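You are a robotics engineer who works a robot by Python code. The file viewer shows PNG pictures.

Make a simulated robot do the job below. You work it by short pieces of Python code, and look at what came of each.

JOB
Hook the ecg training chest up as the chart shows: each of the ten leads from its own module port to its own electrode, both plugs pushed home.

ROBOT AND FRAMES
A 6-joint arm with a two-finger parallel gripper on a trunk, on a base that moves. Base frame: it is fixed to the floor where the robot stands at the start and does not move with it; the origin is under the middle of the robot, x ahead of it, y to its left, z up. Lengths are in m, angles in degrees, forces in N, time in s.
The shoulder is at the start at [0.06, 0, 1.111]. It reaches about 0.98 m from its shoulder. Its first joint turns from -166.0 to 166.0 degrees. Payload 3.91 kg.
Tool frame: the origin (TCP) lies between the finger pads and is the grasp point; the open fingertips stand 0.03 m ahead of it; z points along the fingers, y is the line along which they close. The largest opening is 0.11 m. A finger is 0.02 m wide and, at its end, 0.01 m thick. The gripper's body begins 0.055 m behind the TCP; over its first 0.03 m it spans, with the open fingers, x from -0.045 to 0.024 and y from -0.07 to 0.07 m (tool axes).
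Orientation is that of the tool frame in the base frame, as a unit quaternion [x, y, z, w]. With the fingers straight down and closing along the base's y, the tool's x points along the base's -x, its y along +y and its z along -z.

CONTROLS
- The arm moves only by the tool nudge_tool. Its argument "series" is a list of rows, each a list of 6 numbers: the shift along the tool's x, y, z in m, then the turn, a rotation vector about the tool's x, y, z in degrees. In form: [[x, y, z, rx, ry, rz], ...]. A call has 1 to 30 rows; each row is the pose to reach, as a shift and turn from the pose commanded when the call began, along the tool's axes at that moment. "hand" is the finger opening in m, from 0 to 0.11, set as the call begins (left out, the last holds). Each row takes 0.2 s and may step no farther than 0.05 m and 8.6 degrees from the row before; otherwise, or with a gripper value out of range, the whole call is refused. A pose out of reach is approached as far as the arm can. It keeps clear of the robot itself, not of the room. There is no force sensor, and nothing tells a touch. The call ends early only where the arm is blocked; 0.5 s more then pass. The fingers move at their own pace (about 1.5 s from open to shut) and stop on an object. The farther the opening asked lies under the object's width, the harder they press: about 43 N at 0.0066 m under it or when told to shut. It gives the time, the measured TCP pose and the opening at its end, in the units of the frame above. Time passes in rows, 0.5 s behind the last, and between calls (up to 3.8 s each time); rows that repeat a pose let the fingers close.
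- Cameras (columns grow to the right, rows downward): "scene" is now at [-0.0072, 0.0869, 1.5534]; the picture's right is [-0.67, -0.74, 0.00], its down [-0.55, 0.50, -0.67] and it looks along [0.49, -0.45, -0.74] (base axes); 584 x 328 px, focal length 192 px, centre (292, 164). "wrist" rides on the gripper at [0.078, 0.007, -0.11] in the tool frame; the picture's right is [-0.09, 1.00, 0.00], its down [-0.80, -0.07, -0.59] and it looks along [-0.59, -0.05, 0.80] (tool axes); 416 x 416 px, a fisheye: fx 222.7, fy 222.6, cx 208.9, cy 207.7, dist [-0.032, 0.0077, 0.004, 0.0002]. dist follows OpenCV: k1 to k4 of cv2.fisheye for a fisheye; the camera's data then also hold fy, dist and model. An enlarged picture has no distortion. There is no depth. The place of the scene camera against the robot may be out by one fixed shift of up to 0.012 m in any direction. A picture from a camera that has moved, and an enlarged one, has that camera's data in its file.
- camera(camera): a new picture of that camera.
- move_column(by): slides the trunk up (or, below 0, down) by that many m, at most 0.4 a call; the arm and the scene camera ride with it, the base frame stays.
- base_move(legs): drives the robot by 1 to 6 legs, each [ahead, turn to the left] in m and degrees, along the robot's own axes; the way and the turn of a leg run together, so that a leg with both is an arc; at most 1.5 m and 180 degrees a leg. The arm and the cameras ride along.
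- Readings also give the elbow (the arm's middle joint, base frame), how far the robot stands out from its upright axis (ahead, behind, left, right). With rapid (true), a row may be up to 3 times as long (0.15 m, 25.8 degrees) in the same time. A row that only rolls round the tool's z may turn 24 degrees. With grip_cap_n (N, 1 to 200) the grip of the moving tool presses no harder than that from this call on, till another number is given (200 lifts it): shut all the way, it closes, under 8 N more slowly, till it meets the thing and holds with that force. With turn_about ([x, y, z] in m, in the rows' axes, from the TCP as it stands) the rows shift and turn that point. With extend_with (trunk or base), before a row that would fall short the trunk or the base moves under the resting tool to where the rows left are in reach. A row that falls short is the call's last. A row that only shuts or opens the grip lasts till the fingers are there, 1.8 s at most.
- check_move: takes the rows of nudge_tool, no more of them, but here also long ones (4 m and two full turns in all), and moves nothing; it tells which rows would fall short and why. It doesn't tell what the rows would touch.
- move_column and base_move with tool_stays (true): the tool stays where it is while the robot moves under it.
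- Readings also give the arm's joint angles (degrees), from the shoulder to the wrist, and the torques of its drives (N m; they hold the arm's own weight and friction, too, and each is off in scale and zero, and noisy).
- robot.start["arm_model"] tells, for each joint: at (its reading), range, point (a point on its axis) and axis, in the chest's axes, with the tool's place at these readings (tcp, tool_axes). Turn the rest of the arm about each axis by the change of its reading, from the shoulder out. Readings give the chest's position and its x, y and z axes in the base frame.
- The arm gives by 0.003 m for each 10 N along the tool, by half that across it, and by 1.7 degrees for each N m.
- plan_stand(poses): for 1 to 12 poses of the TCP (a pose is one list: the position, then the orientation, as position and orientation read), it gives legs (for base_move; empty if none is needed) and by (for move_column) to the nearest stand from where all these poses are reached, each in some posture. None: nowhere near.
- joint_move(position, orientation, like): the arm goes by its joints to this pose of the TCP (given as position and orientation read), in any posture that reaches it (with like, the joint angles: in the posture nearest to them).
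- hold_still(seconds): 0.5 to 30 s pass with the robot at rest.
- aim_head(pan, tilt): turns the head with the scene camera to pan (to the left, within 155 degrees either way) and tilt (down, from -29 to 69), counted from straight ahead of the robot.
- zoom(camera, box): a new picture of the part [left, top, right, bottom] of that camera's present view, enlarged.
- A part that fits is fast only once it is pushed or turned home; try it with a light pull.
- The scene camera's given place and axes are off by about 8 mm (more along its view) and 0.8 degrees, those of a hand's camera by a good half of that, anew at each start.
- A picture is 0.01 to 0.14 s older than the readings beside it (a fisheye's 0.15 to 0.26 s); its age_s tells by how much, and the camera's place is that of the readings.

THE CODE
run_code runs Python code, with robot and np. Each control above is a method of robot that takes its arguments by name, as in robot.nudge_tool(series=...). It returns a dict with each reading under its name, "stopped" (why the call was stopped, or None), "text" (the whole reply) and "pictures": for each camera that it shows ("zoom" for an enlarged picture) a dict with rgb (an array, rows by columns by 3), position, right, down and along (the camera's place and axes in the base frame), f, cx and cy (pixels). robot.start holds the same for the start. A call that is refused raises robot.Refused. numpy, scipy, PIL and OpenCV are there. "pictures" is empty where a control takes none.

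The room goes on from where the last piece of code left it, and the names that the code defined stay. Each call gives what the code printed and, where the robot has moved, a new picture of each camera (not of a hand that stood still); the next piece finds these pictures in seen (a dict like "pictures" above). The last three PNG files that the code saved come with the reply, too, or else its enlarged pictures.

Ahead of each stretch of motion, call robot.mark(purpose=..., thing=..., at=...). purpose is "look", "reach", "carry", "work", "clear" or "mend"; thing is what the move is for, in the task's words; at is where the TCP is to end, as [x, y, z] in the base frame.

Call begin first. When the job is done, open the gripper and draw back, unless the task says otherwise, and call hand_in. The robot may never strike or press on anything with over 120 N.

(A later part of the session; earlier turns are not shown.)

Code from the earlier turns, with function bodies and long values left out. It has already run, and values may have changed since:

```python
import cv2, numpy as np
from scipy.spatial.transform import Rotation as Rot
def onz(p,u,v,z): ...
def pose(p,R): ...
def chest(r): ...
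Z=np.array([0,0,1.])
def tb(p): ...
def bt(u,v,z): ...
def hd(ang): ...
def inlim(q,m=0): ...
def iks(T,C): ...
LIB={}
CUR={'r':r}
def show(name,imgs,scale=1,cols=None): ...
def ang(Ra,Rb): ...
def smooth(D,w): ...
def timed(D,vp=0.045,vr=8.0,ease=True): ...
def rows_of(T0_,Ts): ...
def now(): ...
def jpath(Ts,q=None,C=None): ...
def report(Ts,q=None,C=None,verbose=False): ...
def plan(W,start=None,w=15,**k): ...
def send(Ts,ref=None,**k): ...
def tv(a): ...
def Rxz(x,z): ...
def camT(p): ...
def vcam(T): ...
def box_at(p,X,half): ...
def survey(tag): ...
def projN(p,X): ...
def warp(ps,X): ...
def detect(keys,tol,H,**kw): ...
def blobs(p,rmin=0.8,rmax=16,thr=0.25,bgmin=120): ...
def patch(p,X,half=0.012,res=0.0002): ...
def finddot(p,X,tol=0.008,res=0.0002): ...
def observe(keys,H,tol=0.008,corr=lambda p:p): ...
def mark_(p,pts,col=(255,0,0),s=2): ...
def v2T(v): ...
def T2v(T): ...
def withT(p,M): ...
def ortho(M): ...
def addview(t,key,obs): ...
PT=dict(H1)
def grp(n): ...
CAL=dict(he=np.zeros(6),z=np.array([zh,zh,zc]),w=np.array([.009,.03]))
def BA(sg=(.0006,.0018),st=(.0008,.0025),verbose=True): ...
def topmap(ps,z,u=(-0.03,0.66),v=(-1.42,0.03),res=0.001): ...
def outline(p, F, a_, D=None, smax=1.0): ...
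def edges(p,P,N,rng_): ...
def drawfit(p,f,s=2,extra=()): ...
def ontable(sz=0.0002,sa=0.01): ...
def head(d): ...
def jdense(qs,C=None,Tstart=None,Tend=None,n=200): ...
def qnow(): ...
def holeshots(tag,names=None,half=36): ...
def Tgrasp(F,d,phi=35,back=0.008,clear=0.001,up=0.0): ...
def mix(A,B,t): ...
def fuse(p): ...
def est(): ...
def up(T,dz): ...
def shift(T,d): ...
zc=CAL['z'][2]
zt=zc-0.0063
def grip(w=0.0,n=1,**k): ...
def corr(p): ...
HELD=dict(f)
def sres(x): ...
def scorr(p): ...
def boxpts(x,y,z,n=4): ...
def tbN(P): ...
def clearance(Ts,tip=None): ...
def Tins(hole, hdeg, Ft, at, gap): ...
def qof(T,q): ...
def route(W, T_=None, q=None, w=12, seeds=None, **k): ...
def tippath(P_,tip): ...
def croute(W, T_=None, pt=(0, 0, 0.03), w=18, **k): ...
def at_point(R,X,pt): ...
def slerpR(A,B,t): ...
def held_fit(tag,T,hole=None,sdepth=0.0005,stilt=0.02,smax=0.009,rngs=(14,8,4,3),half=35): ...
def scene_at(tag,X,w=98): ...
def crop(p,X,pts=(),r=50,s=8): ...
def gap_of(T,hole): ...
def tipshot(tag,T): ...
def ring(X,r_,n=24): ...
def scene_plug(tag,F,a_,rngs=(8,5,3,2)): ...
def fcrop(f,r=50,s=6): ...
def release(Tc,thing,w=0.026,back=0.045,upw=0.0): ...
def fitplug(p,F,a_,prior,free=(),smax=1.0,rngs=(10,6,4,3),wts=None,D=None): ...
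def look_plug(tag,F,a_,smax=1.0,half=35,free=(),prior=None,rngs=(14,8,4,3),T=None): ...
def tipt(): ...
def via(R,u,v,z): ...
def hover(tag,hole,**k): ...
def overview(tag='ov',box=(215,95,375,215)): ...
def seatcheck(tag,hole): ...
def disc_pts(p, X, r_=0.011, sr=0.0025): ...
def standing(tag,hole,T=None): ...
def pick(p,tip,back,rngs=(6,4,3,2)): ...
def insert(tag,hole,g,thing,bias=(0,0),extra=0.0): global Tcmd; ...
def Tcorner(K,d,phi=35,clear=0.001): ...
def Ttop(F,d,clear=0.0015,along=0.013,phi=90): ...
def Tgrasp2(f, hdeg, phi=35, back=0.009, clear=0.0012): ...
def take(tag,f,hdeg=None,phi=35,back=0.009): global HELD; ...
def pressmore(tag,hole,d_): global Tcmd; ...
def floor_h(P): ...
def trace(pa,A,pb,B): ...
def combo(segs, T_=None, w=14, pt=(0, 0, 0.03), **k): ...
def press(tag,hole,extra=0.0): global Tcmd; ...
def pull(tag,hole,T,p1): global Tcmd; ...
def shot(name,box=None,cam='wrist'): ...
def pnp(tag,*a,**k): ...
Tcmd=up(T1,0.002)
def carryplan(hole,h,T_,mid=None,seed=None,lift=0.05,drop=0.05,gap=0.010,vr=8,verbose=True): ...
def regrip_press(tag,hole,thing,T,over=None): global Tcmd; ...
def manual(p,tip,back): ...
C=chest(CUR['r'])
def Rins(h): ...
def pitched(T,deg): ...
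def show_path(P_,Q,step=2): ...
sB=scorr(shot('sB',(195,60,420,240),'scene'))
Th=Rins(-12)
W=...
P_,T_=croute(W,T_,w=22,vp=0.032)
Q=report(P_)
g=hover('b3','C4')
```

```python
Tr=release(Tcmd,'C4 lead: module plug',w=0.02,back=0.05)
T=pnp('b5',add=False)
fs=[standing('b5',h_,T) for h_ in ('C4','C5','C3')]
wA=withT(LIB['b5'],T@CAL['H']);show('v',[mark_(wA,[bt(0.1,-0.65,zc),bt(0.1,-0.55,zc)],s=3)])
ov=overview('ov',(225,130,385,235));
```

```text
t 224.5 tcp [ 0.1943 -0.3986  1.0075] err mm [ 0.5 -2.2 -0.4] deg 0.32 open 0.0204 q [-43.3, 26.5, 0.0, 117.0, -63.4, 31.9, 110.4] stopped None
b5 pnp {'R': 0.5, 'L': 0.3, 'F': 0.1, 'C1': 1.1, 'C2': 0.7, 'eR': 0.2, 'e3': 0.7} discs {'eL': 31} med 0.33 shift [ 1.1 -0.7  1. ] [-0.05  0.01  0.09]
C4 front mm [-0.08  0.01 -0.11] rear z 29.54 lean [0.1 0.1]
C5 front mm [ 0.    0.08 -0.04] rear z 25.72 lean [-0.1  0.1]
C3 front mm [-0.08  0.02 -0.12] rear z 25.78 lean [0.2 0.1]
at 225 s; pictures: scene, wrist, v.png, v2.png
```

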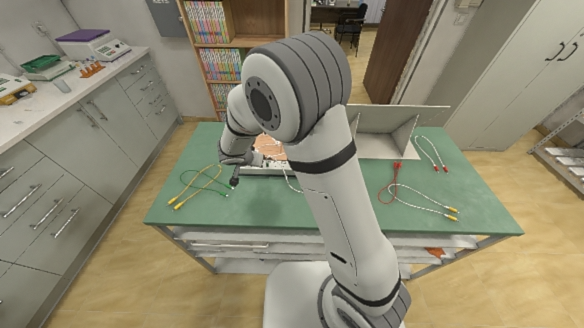

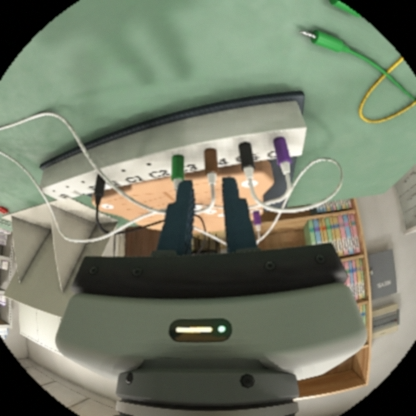

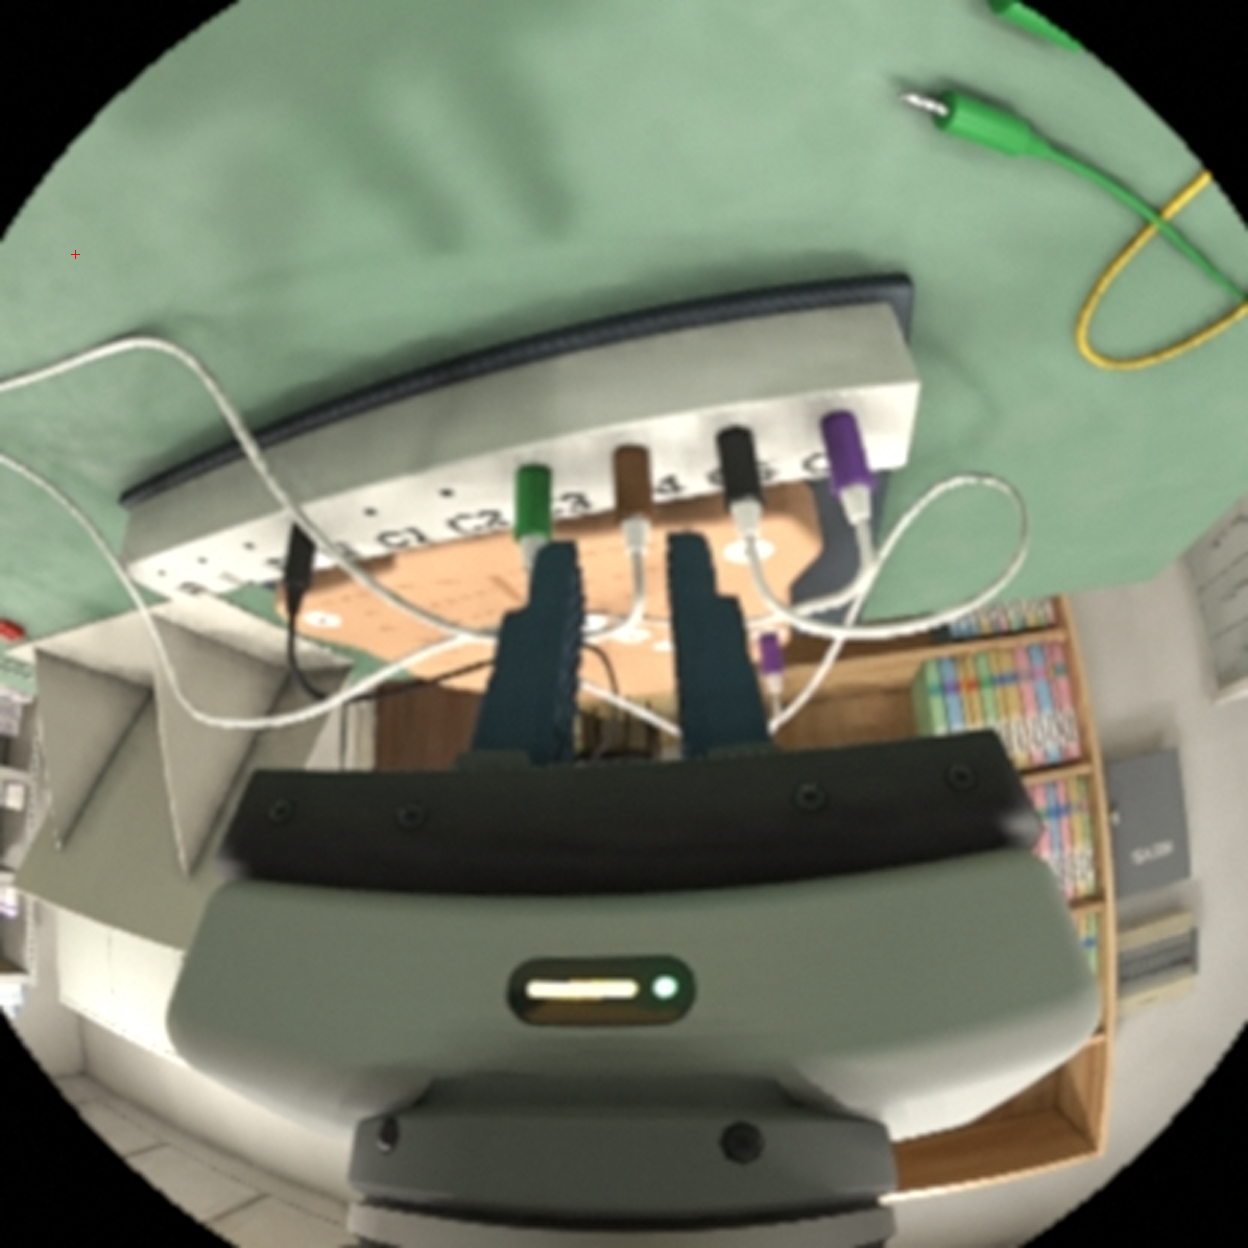

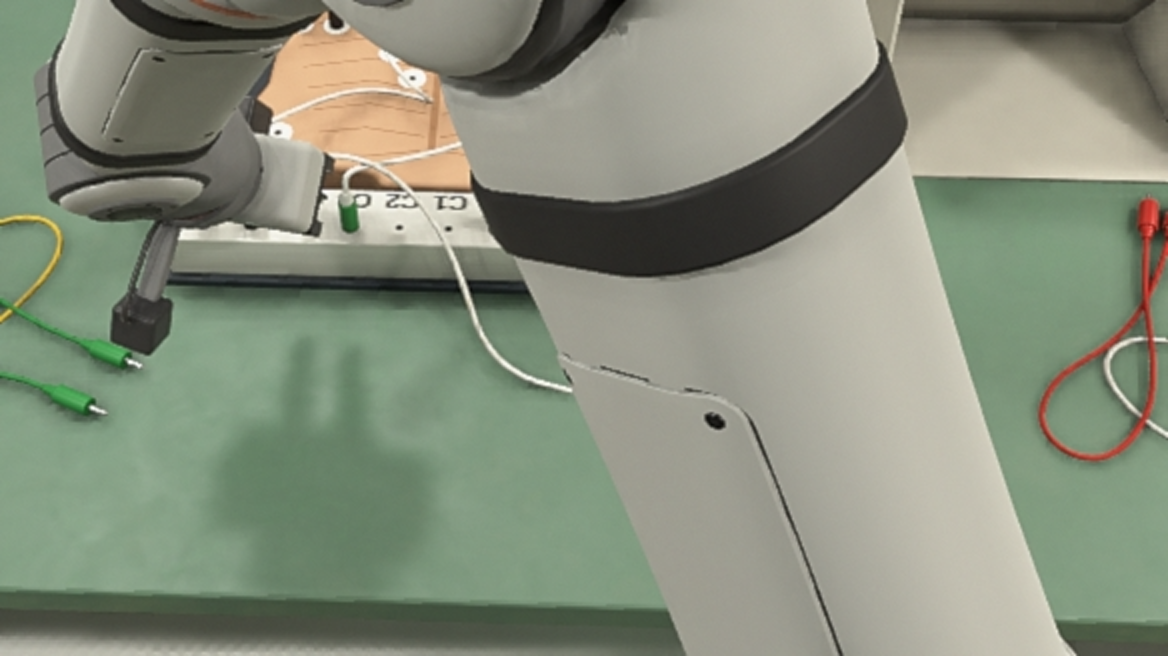

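```python
print(tb(onz(ov,570/2,390/2,zt+0.002)),tb(onz(ov,540/2,383/2,zt+0.002)),tb(onz(wA,2,387/3,zt+0.002)))
fB=dict(F=bt(0.118,-0.69,zc),a=hd(-95))
Tg=Tgrasp2(fB,-95);Tpre=up(Tg,0.06);o,d=iks(Tpre,C);print(o,clearance([Tg]))
for qb in o:
  for dq in (0,360,-360):
    qq=qb+[0,0,0,0,0,0,dq]
    if not inlim(qq,2):continue
    try:
        P_,T_=combo([('c',[up(shift(T,-0.015*T[:3,2]),0.025)]),('j',up(Tpre,0.05),qq),('c',[Tpre])],T,w=20);Q=report(P_);print(clearance(P_,[0,0,0.03]))
    except AssertionError as e:print(e)
```

```text
[ 0.1392 -0.5918  0.8813] [ 0.1444 -0.572   0.8813] [ 0.1219 -0.6509  0.8813]
[array([-27.6462,  36.0865,   0.    , 121.9331, -46.6179,  68.8979, -19.4064]), array([-27.6286,  36.1078,   0.    , 121.9121, 133.3629, -68.8946, 160.5982])] {'body': (20, 0), 'shell': (51, 0), 'cam': (146, 0), 'wrist': (59, 0)}
19 rows; lim ok True ikerr 0.0000 maxstep [ 2  4  0  1  4  4 11] end [-28  36   0 122 -47  69 -19]
{'body': (80, 18), 'shell': (111, 18), 'cam': (172, 0), 'wrist': (119, 18), 'tip': (68, 18)}
37 rows; lim ok False ikerr 0.0000 maxstep [ 3  5  0  3 27  4 21] end [-28  36   0 122 313  69 -19]
{'body': (80, 36), 'shell': (111, 36), 'cam': (172, 0), 'wrist': (119, 36), 'tip': (68, 36)}
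at 225 s; pictures: none, as the robot has not moved
```

```python
fB=dict(F=bt(0.108,-0.705,zc),a=hd(-102))
Tg=Tgrasp2(fB,-102);Tpre=up(Tg,0.06)
P_,T_=combo([('c',[up(shift(T,-0.015*T[:3,2]),0.025)]),('j',up(Tpre,0.04),o[0]),('c',[Tpre])],T,w=20);Q=report(P_);print(clearance(P_,[0,0,0.03]))
robot.mark(purpose='reach',thing='C4 lead (white, brown plugs): electrode plug',at=Tg[:3,3].tolist())
send(P_,T_,hand=0.03)
T=pnp('b6',add=False);wA=withT(LIB['b6'],T@CAL['H']);show('v',[wA],3)
ov=overview('ov',(225,130,385,235));
```

```text
19 rows; lim ok True ikerr 0.0000 maxstep [ 2  4  0  1  5  5 11] end [-25  36   0 121 -43  70 -19]
{'body': (80, 18), 'shell': (111, 18), 'cam': (172, 0), 'wrist': (119, 18), 'tip': (68, 18)}
t 228.7 tcp [ 0.1168 -0.6703  0.9688] err mm [1.4 0.1 3.9] deg 0.58 open 0.0303 q [-24.6, 36.0, 0.0, 120.9, -43.1, 70.9, -18.6] stopped None
b6 pnp {'eR': 0.2} discs {'eR': 36} med 0.22 shift [-0.1  0.1  1.2] [-0.06  0.03 -0.01]
at 229 s; pictures: scene, wrist, v.png, v2.png
```

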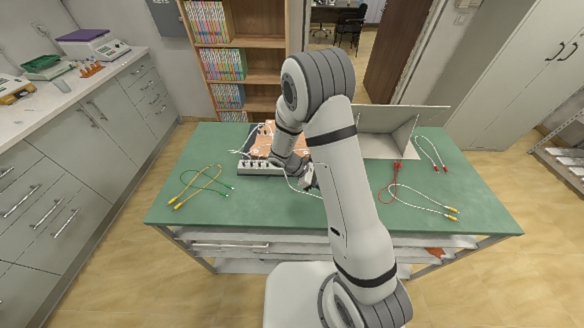

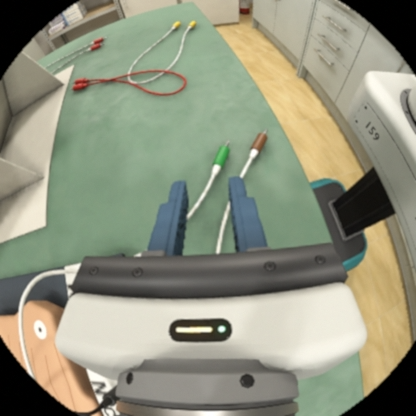

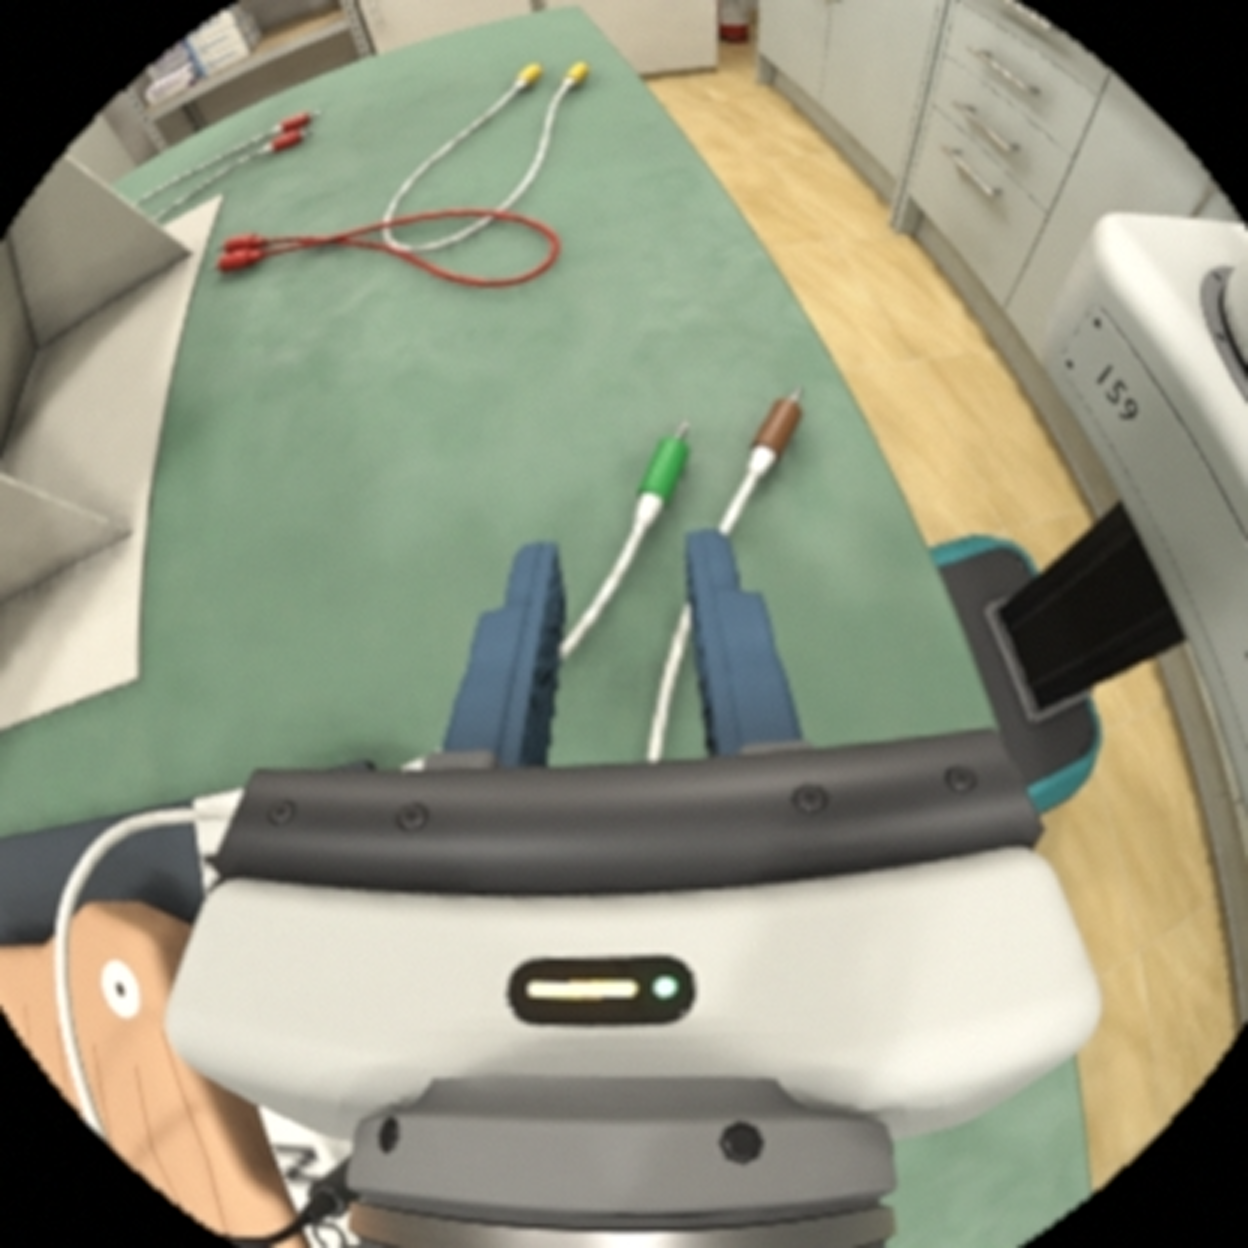

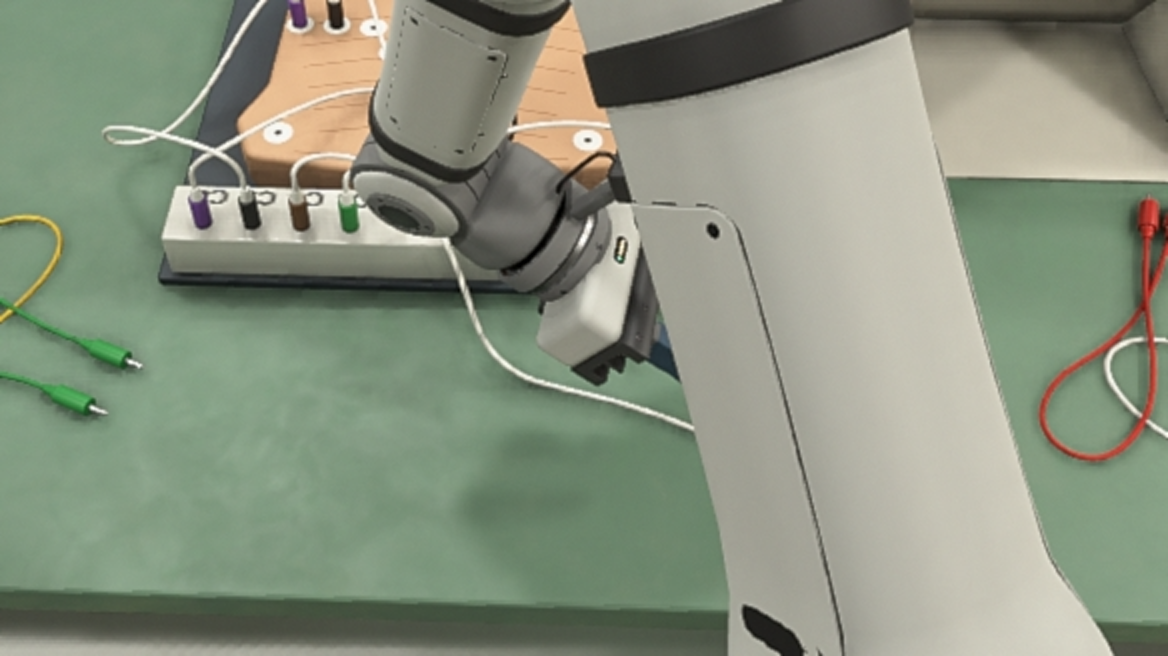

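```python
m1=manual(wA,(801/3,388/3),(767/3,452/3));m2=manual(wA,(687/3,423/3),(653/3,498/3))
fB=look_plug('b6',m1['F'],m1['a'],T=T,rngs=(14,8,4,3));fG=look_plug('b6',m2['F'],m2['a'],T=T,rngs=(14,8,4,3))
show('v',[drawfit(fB['p'],fB),drawfit(fG['p'],fG)])
for f in (fB,fG):
    Tg=Tgrasp2(f,head(f['a']));print(clearance([Tg]),iks(Tg,C)[0][0].round())
```

```text
len 0.03782127593364271
len 0.03763590032536224
b6 F [ 0.0271 -0.7743  0.8856] head -133.8 az -0.000 rms 0.74 {'t': 2.66, 'f': 0.05, 'b': -0.62, 'r': 1.66, 'p': 0.88} {} in tool [  0.4765  67.3136 146.7914] [0.49   0.522  0.6981] corner 65.9
b6 F [ 0.0779 -0.7689  0.8856] head -126.5 az -0.000 rms 0.56 {'t': 2.77, 'f': 0.19, 'b': -0.47, 'r': 1.53, 'p': 2.44} {} in tool [ -8.9398  18.7905 133.7522] [0.5235 0.4095 0.7472] corner 65.9
{'body': (20, 0), 'shell': (51, 0), 'cam': (146, 0), 'wrist': (54, 0)} [ -9.  44.   0. 123. -32.  66.  -8.]
{'body': (20, 0), 'shell': (51, 0), 'cam': (146, 0), 'wrist': (43, 0)} [-11.  45.   0. 117. -36.  69. -12.]
at 229 s; pictures: v.png
```

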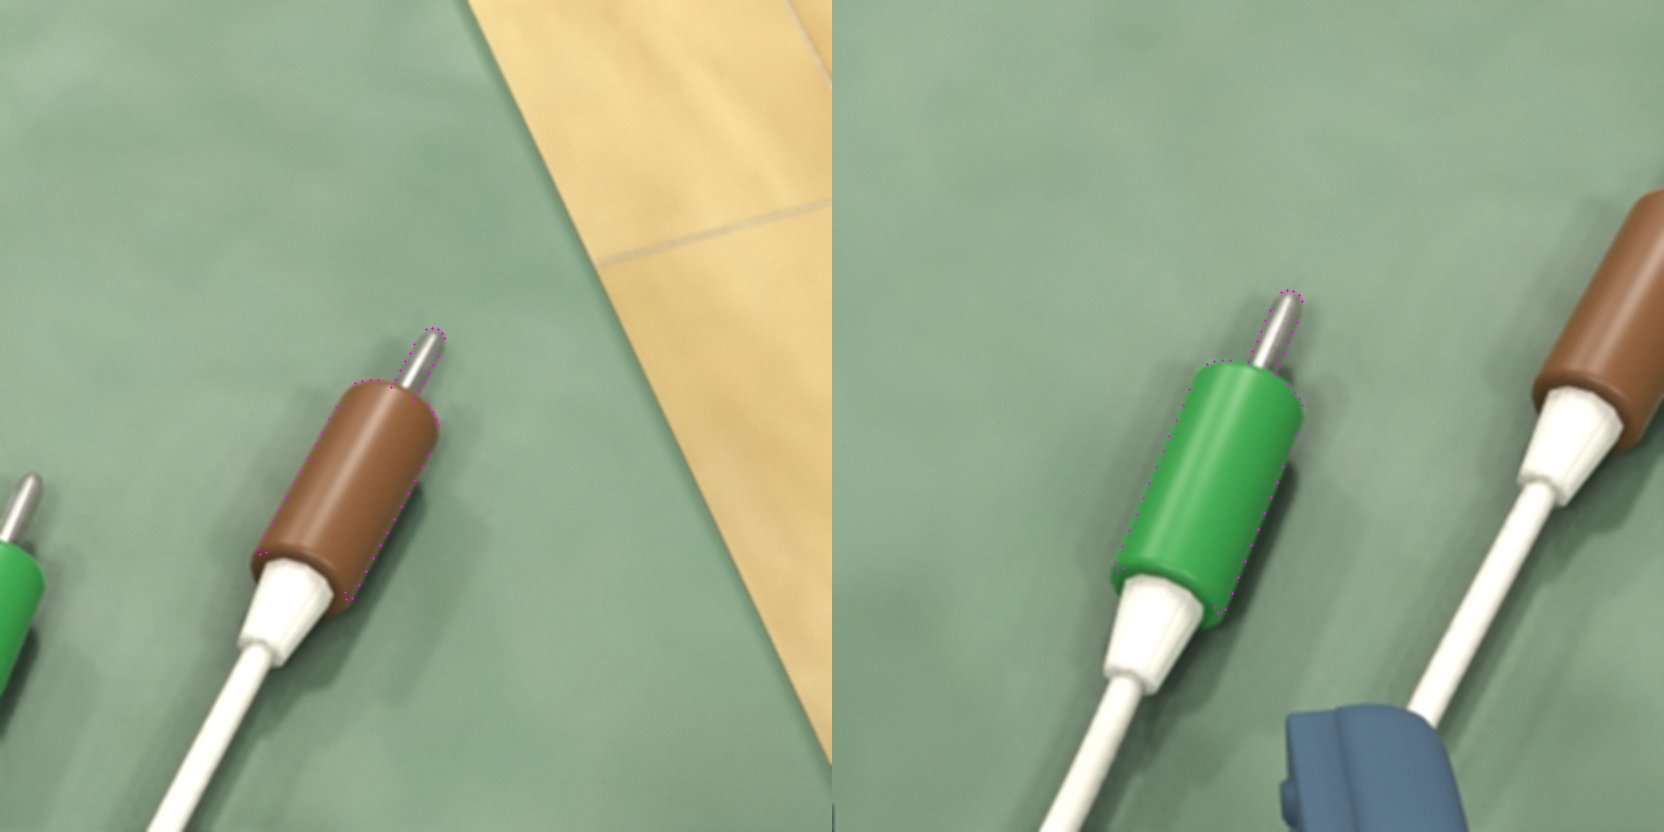

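```python
Tg=Tgrasp2(fB,head(fB['a']));Tpre=up(Tg,0.022)
P_,T_=croute([up(Tpre,0.02),Tpre],T,w=14,vp=0.035);report(P_);print(clearance(P_))
robot.mark(purpose='reach',thing='C4 lead (white, brown plugs): electrode plug',at=Tg[:3,3].tolist())
send(P_,T_,hand=0.026)
f=look_plug('b7',fB['F'],fB['a'],rngs=(30,20,14,8,4,3));show('v',[drawfit(f['p'],f),mark_(LIB['b7'],[],s=2)]);ov=overview('ov',(195,100,375,235));
```

```text
6 rows; lim ok True ikerr 0.0000 maxstep [4 2 0 1 3 1 2] end [ -8  40   0 124 -32  68 -10]
{'body': (42, 5), 'shell': (73, 5), 'cam': (168, 5), 'wrist': (76, 5)}
t 230.4 tcp [ 0.0477 -0.7489  0.9241] err mm [-3.9 -0.2 -2.8] deg 0.25 open 0.0256 q [-8.8, 40.6, 0.0, 124.8, -31.5, 67.1, -9.4] stopped None
b7 pnp {} discs {} med 0.00 shift [0. 0. 0.] [0. 0. 0.]
b7 F [ 0.0269 -0.7763  0.8856] head -133.9 az -0.000 rms 0.55 {'t': 2.51, 'f': 0.08, 'b': -0.49, 'r': -0.01, 'p': 2.5} {} in tool [-10.3303  -2.5552  50.0752] [0.5751 0.0065 0.818 ] corner 19.1
at 230 s; pictures: scene, wrist, v.png, v2.png
```

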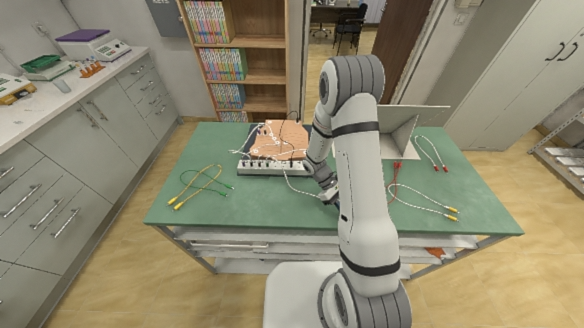

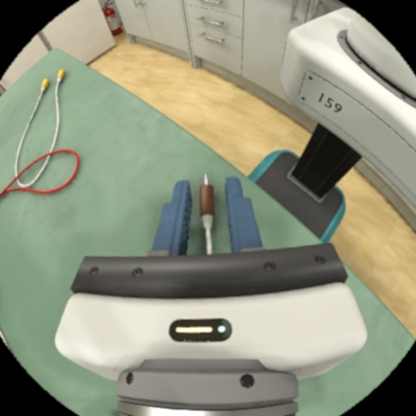

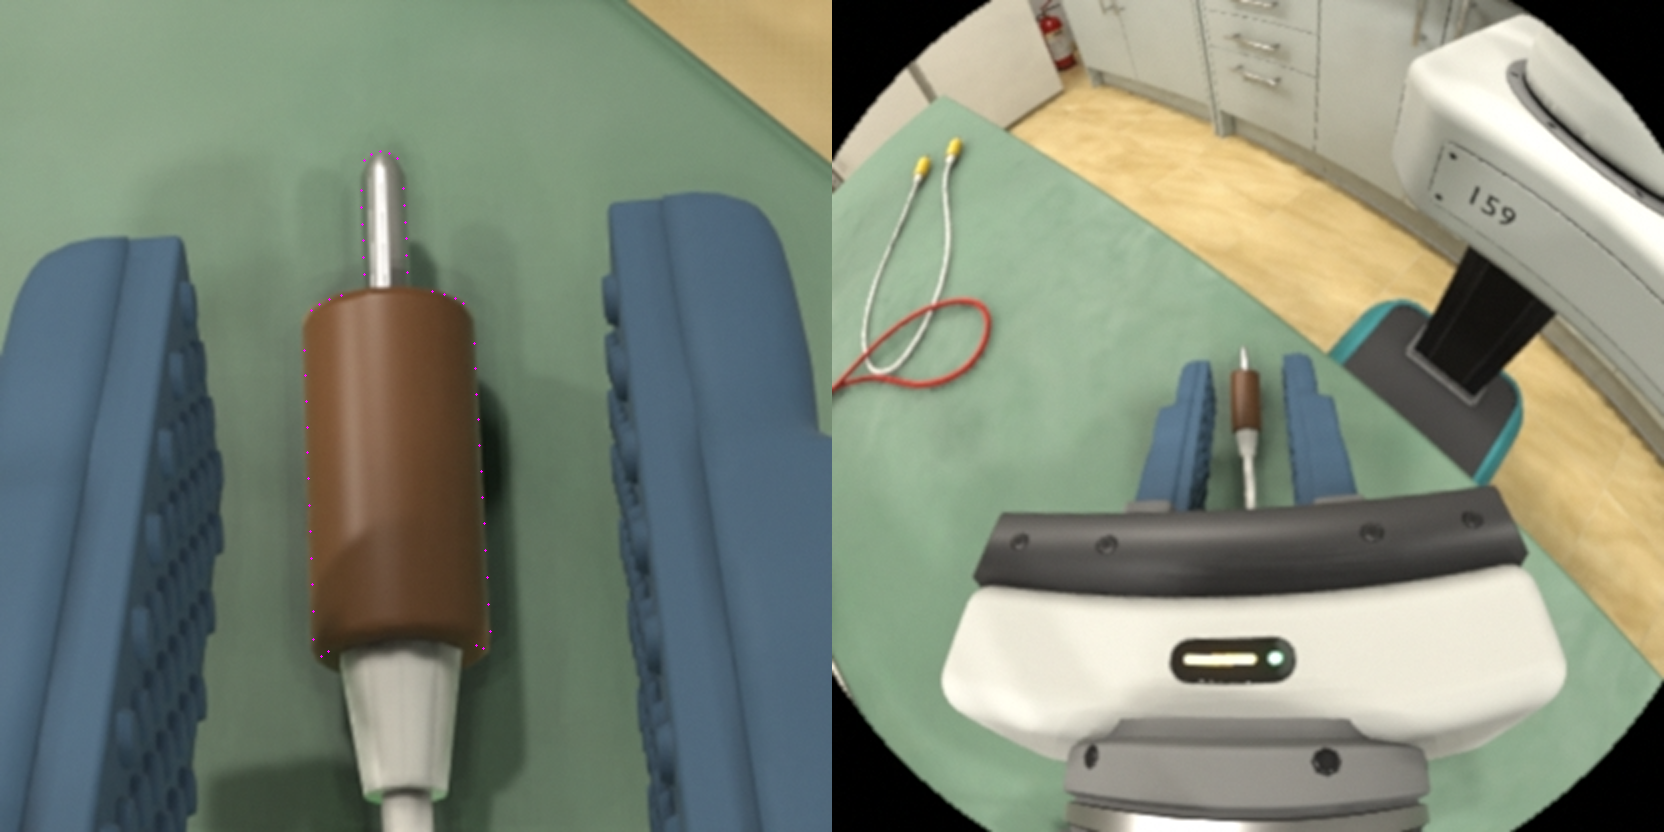

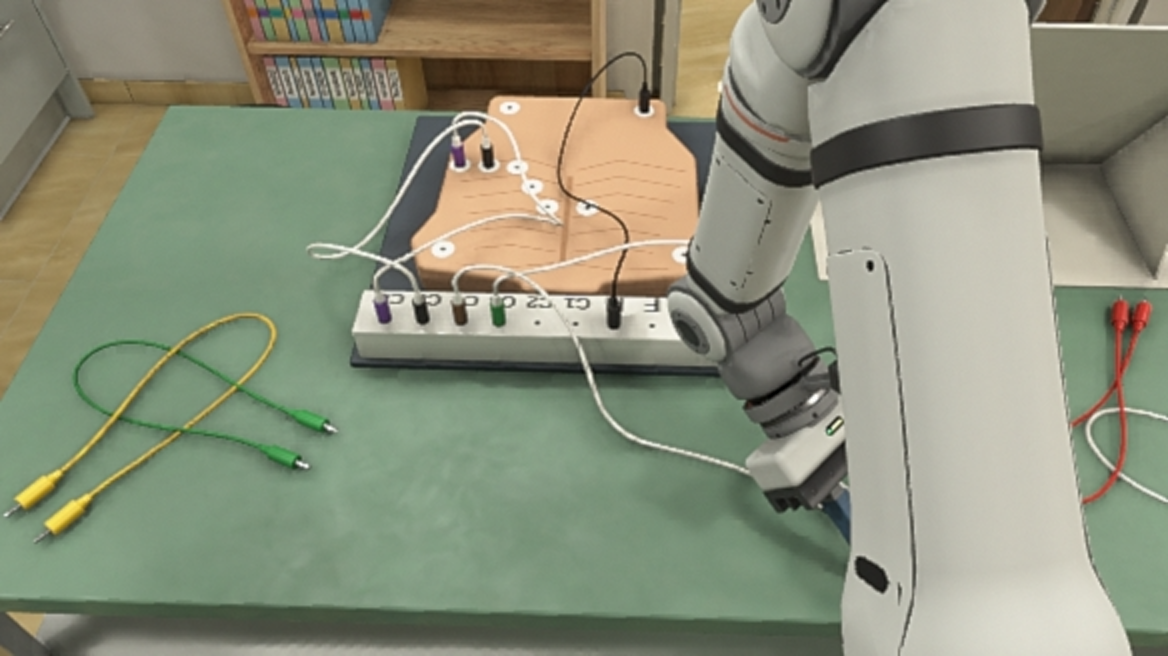

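```python
g=take('b8',f);show('v',[drawfit(g['p'],g)])
C=chest(CUR['r']);T_=est()
def Re(h,hole='e4',gap=0.01): return Tins(PT[hole],h,HELD['Ft'],HELD['at'],gap)
for h in (-15,-5,5,15):print(h,iks(Re(h),C)[0][0].round())
def yawed(T,deg): return pose(T[:3,3],Rot.from_rotvec(np.radians(deg)*Z).as_matrix()@T[:3,:3])
Th=Re(-3)
R1=pitched(yawed(T_,15),-20);R2=pitched(yawed(T_,20),-45);R3=pose([0,0,0],slerpR(R2,Th,0.6))
W=[up(shift(T_,0.01*hd(50)),0.04),via(R1,0.19,-0.56,1.15),via(R2,0.38,-0.46,1.16),via(R3,0.44,-0.46,1.07),via(Th,0.448,-0.474,0.985),via(Th,0.450,-0.472,0.953)]
P_,T_=croute(W,T_,w=20,vp=0.04);Q=report(P_);print(clearance(P_,tipt()));show_path(P_,Q)
```

```text
t 231.2 tcp [ 0.0514 -0.75    0.9057] err mm [-0.   0.8  0.8] deg 0.29 open 0.0256 q [-8.3, 43.3, 0.0, 123.7, -31.9, 65.8, -8.5] stopped None
t 232.0 open 0.0114 tcp [ 0.0499 -0.749   0.9065] None
b8 pnp {} discs {} med 0.00 shift [0. 0. 0.] [0. 0. 0.]
b8 F [ 0.0252 -0.7765  0.8856] head -134.1 az -0.000 rms 0.60 {'p': 1.1, 'f': 0.07, 'b': -0.46, 't': 2.32} {} in tool [ 3.8674 -0.4052 41.6146] [ 0.5731 -0.0002  0.8195] corner 2.6
-15 [-26.  48.   0.  79. -44.  34.  76.]
-5 [-25.  46.   0.  82. -42.  26.  65.]
5 [-23.  45.   0.  85. -34.  19.  48.]
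15 [-20.  45.   0.  86. -15.  15.  20.]
27 rows; lim ok True ikerr 0.0000 maxstep [ 2  6  0 12 11  8 17] end [-21  44   0  87 -42  22  62]
{'body': (40, 0), 'shell': (71, 0), 'cam': (86, 26), 'wrist': (74, 0), 'tip': (12, 26)}
0 [ 0.0282 -0.7729  0.9044] [-0.7  -0.72 -0.  ] [ -9  41   0 124 -31  68 -10]
2 [ 0.0578 -0.7344  0.9627] [-0.66 -0.75 -0.06] [-13  33   0 120 -27  75 -16]
4 [ 0.0932 -0.6878  1.0129] [-0.62 -0.78 -0.14] [-17  28   0 113 -23  82 -21]
6 [ 0.1287 -0.641   1.0632] [-0.56 -0.8  -0.21] [-21  26   0 104 -21  88 -25]
8 [ 0.1644 -0.5939  1.1137] [-0.5  -0.81 -0.29] [-24  26   0  94 -19  94 -28]
10 [ 0.2147 -0.5475  1.1504] [-0.44 -0.81 -0.39] [-26  29   0  79 -17  98 -33]
12 [ 0.2873 -0.509   1.1549] [-0.38 -0.75 -0.54] [-24  37   0  62 -13  98 -38]
14 [ 0.3608 -0.4705  1.1578] [-0.31 -0.67 -0.68] [-23  48   0  40  -8 101 -42]
16 [ 0.3975 -0.4599  1.133 ] [-0.31 -0.53 -0.79] [-21  48   0  44  -5  89 -31]
18 [ 0.4167 -0.4598  1.1042] [-0.3  -0.39 -0.87] [-20  44   0  56  -4  73 -19]
20 [ 0.4353 -0.4603  1.0749] [-0.25 -0.25 -0.94] [-20  42   0  65  -6  57  -4]
22 [ 0.443  -0.4652  1.0371] [-0.16 -0.13 -0.98] [-20  40   0  76 -12  41  14]
24 [ 0.4471 -0.4718  0.9933] [-0.04 -0.02 -1.  ] [-21  41   0  85 -29  27  45]
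26 [ 0.45  -0.472  0.953] [ 0.  0. -1.] [-21  44   0  87 -42  22  62]
at 232 s; pictures: scene, wrist, v.png
```

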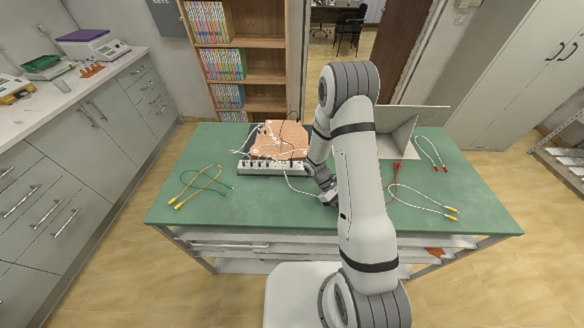

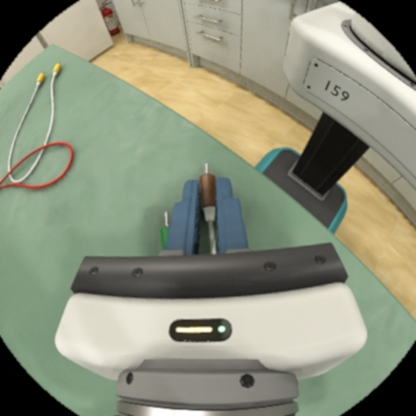

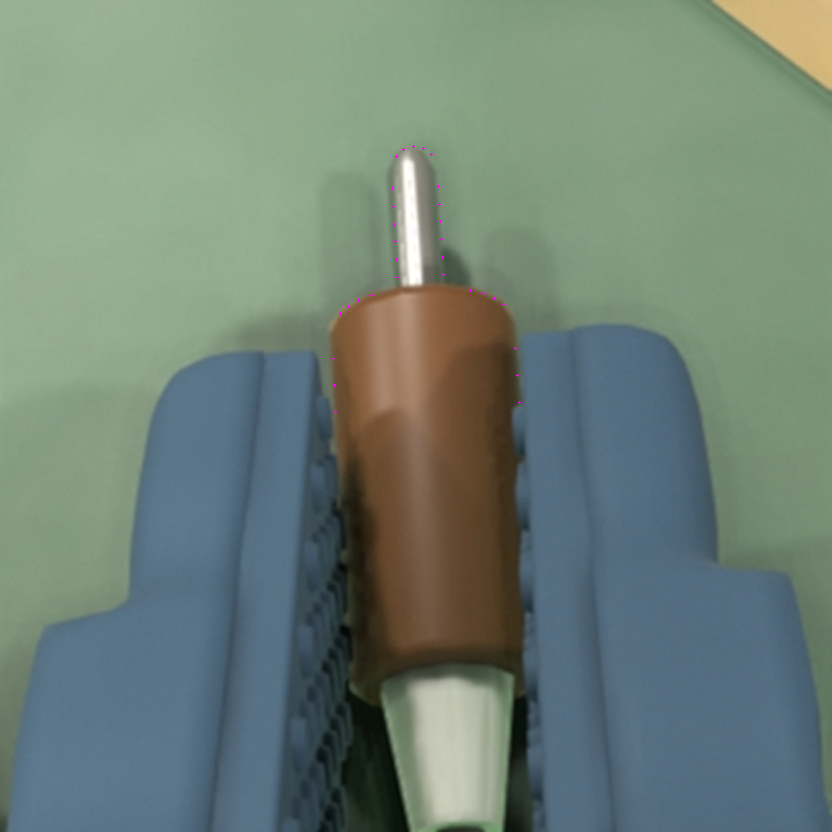

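```python
R1=pitched(yawed(T_,20),-25);R2=pitched(yawed(T_,25),-55);R3=pose([0,0,0],slerpR(R2,Th,0.6))
W=[up(shift(T_,0.015*hd(50)),0.04),via(R1,0.17,-0.54,1.23),via(R2,0.34,-0.42,1.20),via(R3,0.435,-0.44,1.07)]
P_,T_=croute(W,T_,w=22,vp=0.042);Q=report(P_);print(clearance(P_,tipt()));assert Q[:,3].min()>25
robot.mark(purpose='carry',thing='C4 lead (white, brown plugs): plug to chest electrode 4',at=Th[:3,3].tolist())
send(P_,T_)
T=pnp('b9',add=False);wA=withT(LIB['b9'],T@CAL['H']);show('v',[mark_(wA,[PT['e4']],s=3)]);ov=overview('ov',(215,95,335,190));
```

```text
23 rows; lim ok True ikerr 0.0000 maxstep [2 5 0 8 4 7 7] end [-21  40   0  71  -5  48  -3]
{'body': (40, 0), 'shell': (71, 0), 'cam': (166, 0), 'wrist': (74, 0), 'tip': (25, 0)}
t 236.9 tcp [ 0.4215 -0.4408  1.1116] err mm [-1.3  0.5  1.6] deg 0.44 open 0.0114 q [-20.9, 39.4, 0.0, 71.0, -5.3, 48.2, -2.4] stopped None
b9 pnp {'eL': 1.2, 'eF': 1.9, 'e2': 0.5, 'e3': 0.3, 'e4': 0.7} discs {'eL': 34, 'e1': 32, 'e2': 36, 'e3': 36} med 0.41 shift [ 2.  -0.1 -2.8] [-0.25  0.3  -0.78]
at 237 s; pictures: scene, wrist, v.png, v2.png
```

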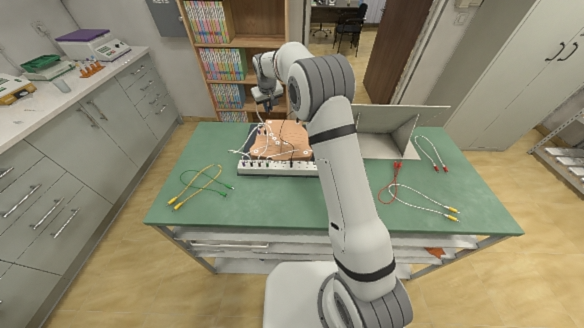

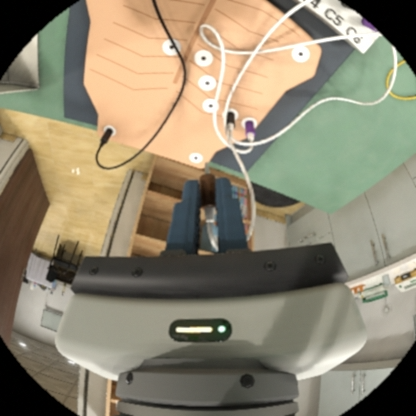

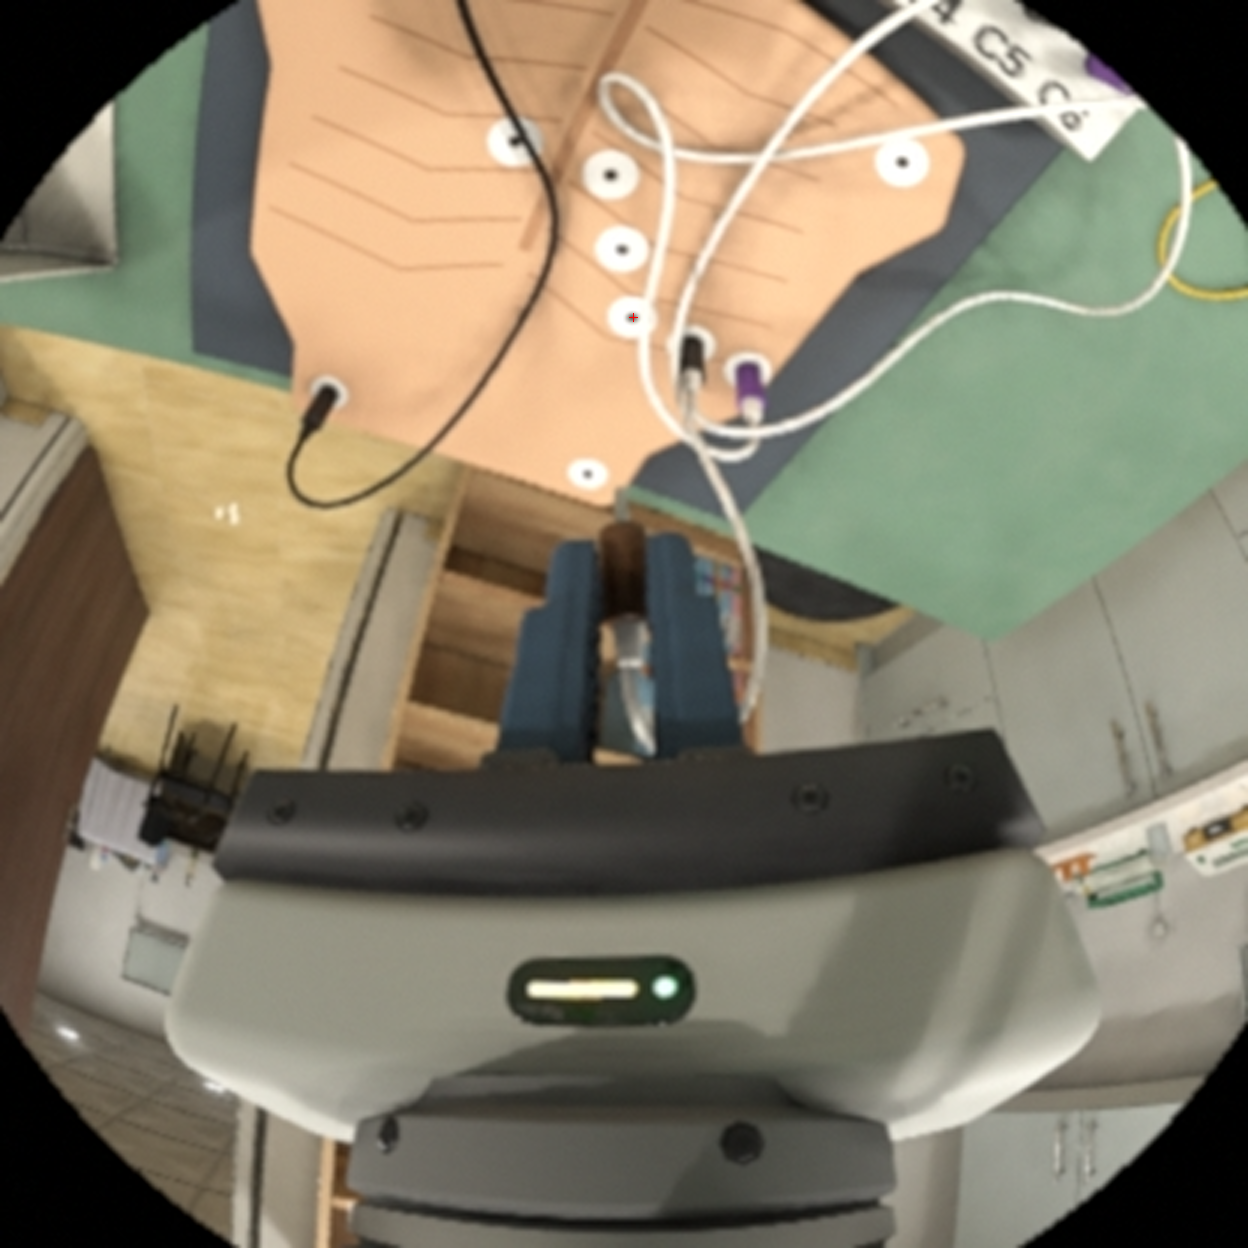

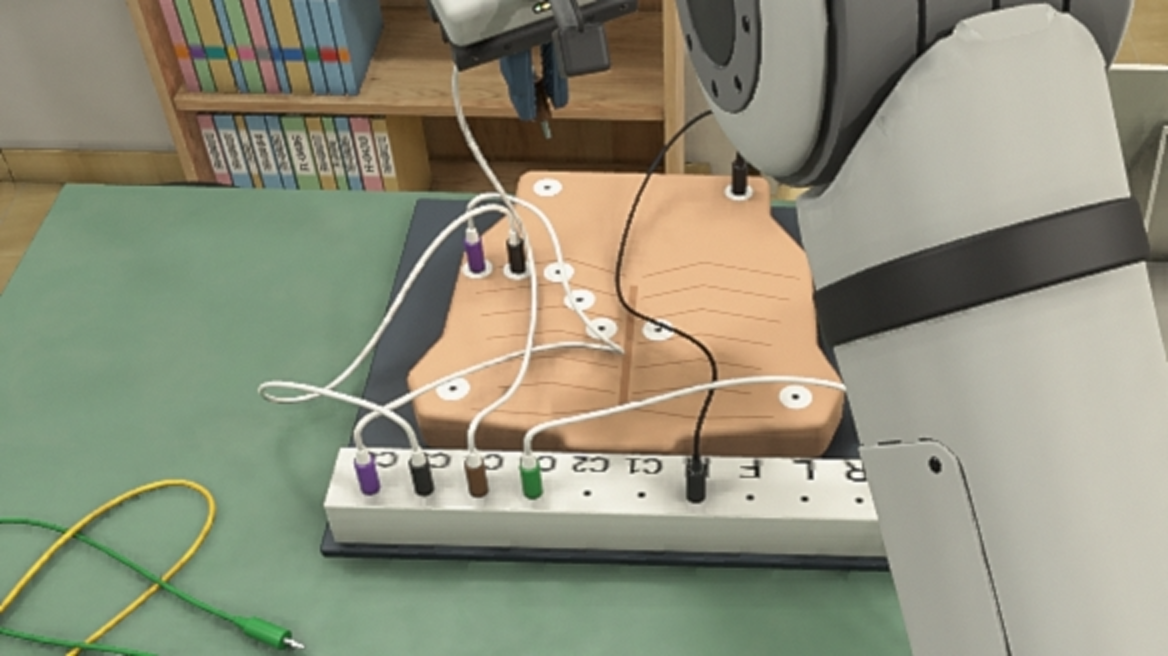

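```python
A=[(x/3,y/3) for x,y in [(680,430),(655,395),(643,350),(650,290),(665,220),(668,150),(650,95)]]
B=[(x/2,y/2) for x,y in [(490,195),(520,200),(545,215),(558,245),(565,285),(585,320),(610,345),(622,352)]]
trace(wA,A,ov,B);
A=[(x/3,y/3) for x,y in [(440,445),(490,380),(535,305),(555,230),(540,160),(505,90)]]
B=[(x/2,y/2) for x,y in [(690,122),(660,155),(635,205),(620,260),(620,298),(640,317),(680,333),(708,355),(714,385)]]
trace(wA,A,ov,B);
```

```text
(226.66666666666666, 143.33333333333334) [ 0.4576 -0.4121  0.0619] 0.0
(218.33333333333334, 131.66666666666666) [ 0.4466 -0.4276  0.0613] 0.0001
(214.33333333333334, 116.66666666666667) [ 0.4342 -0.4384  0.0542] 0.0
(216.66666666666666, 96.66666666666667) [ 0.4114 -0.4459  0.0506] 0.0
(221.66666666666666, 73.33333333333333) [ 0.3866 -0.4517  0.0437] 0.0001
(222.66666666666666, 50.0) [ 0.3615 -0.4621  0.0465] 0.0
(216.66666666666666, 31.666666666666668) [ 0.3477 -0.4745  0.0386] 0.0
(146.66666666666666, 148.33333333333334) [ 0.5517 -0.5018  0.0176] 0.0002
(163.33333333333334, 126.66666666666667) [ 0.5131 -0.4879  0.0027] 0.0001
(178.33333333333334, 101.66666666666667) [ 0.4822 -0.4801 -0.0275] 0.0
(185.0, 76.66666666666667) [ 0.4237 -0.4846  0.0045] 0.0
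(180.0, 53.333333333333336) [ 0.3616 -0.4943  0.0994] 0.0001
(168.33333333333334, 30.0) [ 0.3355 -0.5018  0.1402] 0.0001
at 237 s; pictures: none, as the robot has not moved
```

```python
Th=Re(-3);e4=tb(PT['e4'])
W=[via(pose([0,0,0],slerpR(T,Th,0.8)),0.452,-0.468,1.02),via(Th,0.457,-0.469,0.975),via(Th,0.457,-0.467,0.954),Th]
P_,T_=croute(W,T,w=10,vp=0.022);Q=report(P_);print(clearance(P_,tipt()));show_path(P_,Q,1)
robot.mark(purpose='carry',thing='C4 lead (white, brown plugs): plug to chest electrode 4',at=Th[:3,3].tolist())
send(P_,T_);g=hover('b10','e4');ov=overview('ov',(215,95,335,190));
```

```text
9 rows; lim ok True ikerr 0.0000 maxstep [ 1  2  0  4  8  6 13] end [-24  46   0  83 -41  25  62]
{'body': (92, 8), 'shell': (114, 8), 'cam': (84, 8), 'wrist': (125, 8), 'tip': (10, 8)}
0 [ 0.4341 -0.444   1.0654] [-0.16 -0.18 -0.97] [-21  39   0  73  -7  45   1]
1 [ 0.4402 -0.4521  1.05  ] [-0.13 -0.12 -0.98] [-21  39   0  77 -11  39  11]
2 [ 0.4462 -0.4602  1.0346] [-0.09 -0.07 -0.99] [-21  39   0  80 -16  34  23]
3 [ 0.4517 -0.467   1.0169] [-0.05 -0.04 -1.  ] [-21  40   0  83 -24  29  37]
4 [ 0.4546 -0.4685  0.9963] [-0.02 -0.02 -1.  ] [-21  41   0  84 -30  27  47]
5 [ 0.4564 -0.4684  0.9753] [-0.01 -0.   -1.  ] [-21  43   0  85 -36  25  54]
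6 [ 0.4562 -0.4597  0.9568] [ 0.  0. -1.] [-22  45   0  85 -40  24  60]
7 [ 0.4547 -0.4451  0.9516] [ 0.  0. -1.] [-24  46   0  84 -41  24  62]
8 [ 0.4539 -0.4377  0.9508] [ 0.  0. -1.] [-24  46   0  83 -41  25  62]
t 239.0 tcp [ 0.4383 -0.4333  0.9838] err mm [ 5.1  3.  -3.3] deg 0.75 open 0.0114 q [-24.3, 47.1, 0.0, 81.8, -41.5, 24.9, 63.6] stopped None
b10 pnp {'e1': 0.3, 'e3': 1.7, 'e4': 0.6} discs {'e1': 26, 'e2': 28, 'e3': 23, 'e4': 27, 'e5': 23, 'e6': 26} med 0.56 shift [ 0.3 -3.8  1.2] [-0.05  0.16  0.1 ]
b10 in tool [ 3.8783 -0.4131 41.8205] [ 0.5772 -0.0095  0.8165] was [ 3.8674 -0.4052 41.6146] rms 0.44 {'p': -0.26, 'f': 0.0, 'b': 0.41, 't': -0.21}
   tip - hole mm (u,v,z) [ 5.7  -0.77  5.35] lean deg (u,v) [-0.1 -0.2]
at 239 s; pictures: scene, wrist, v.png, v2.png
```

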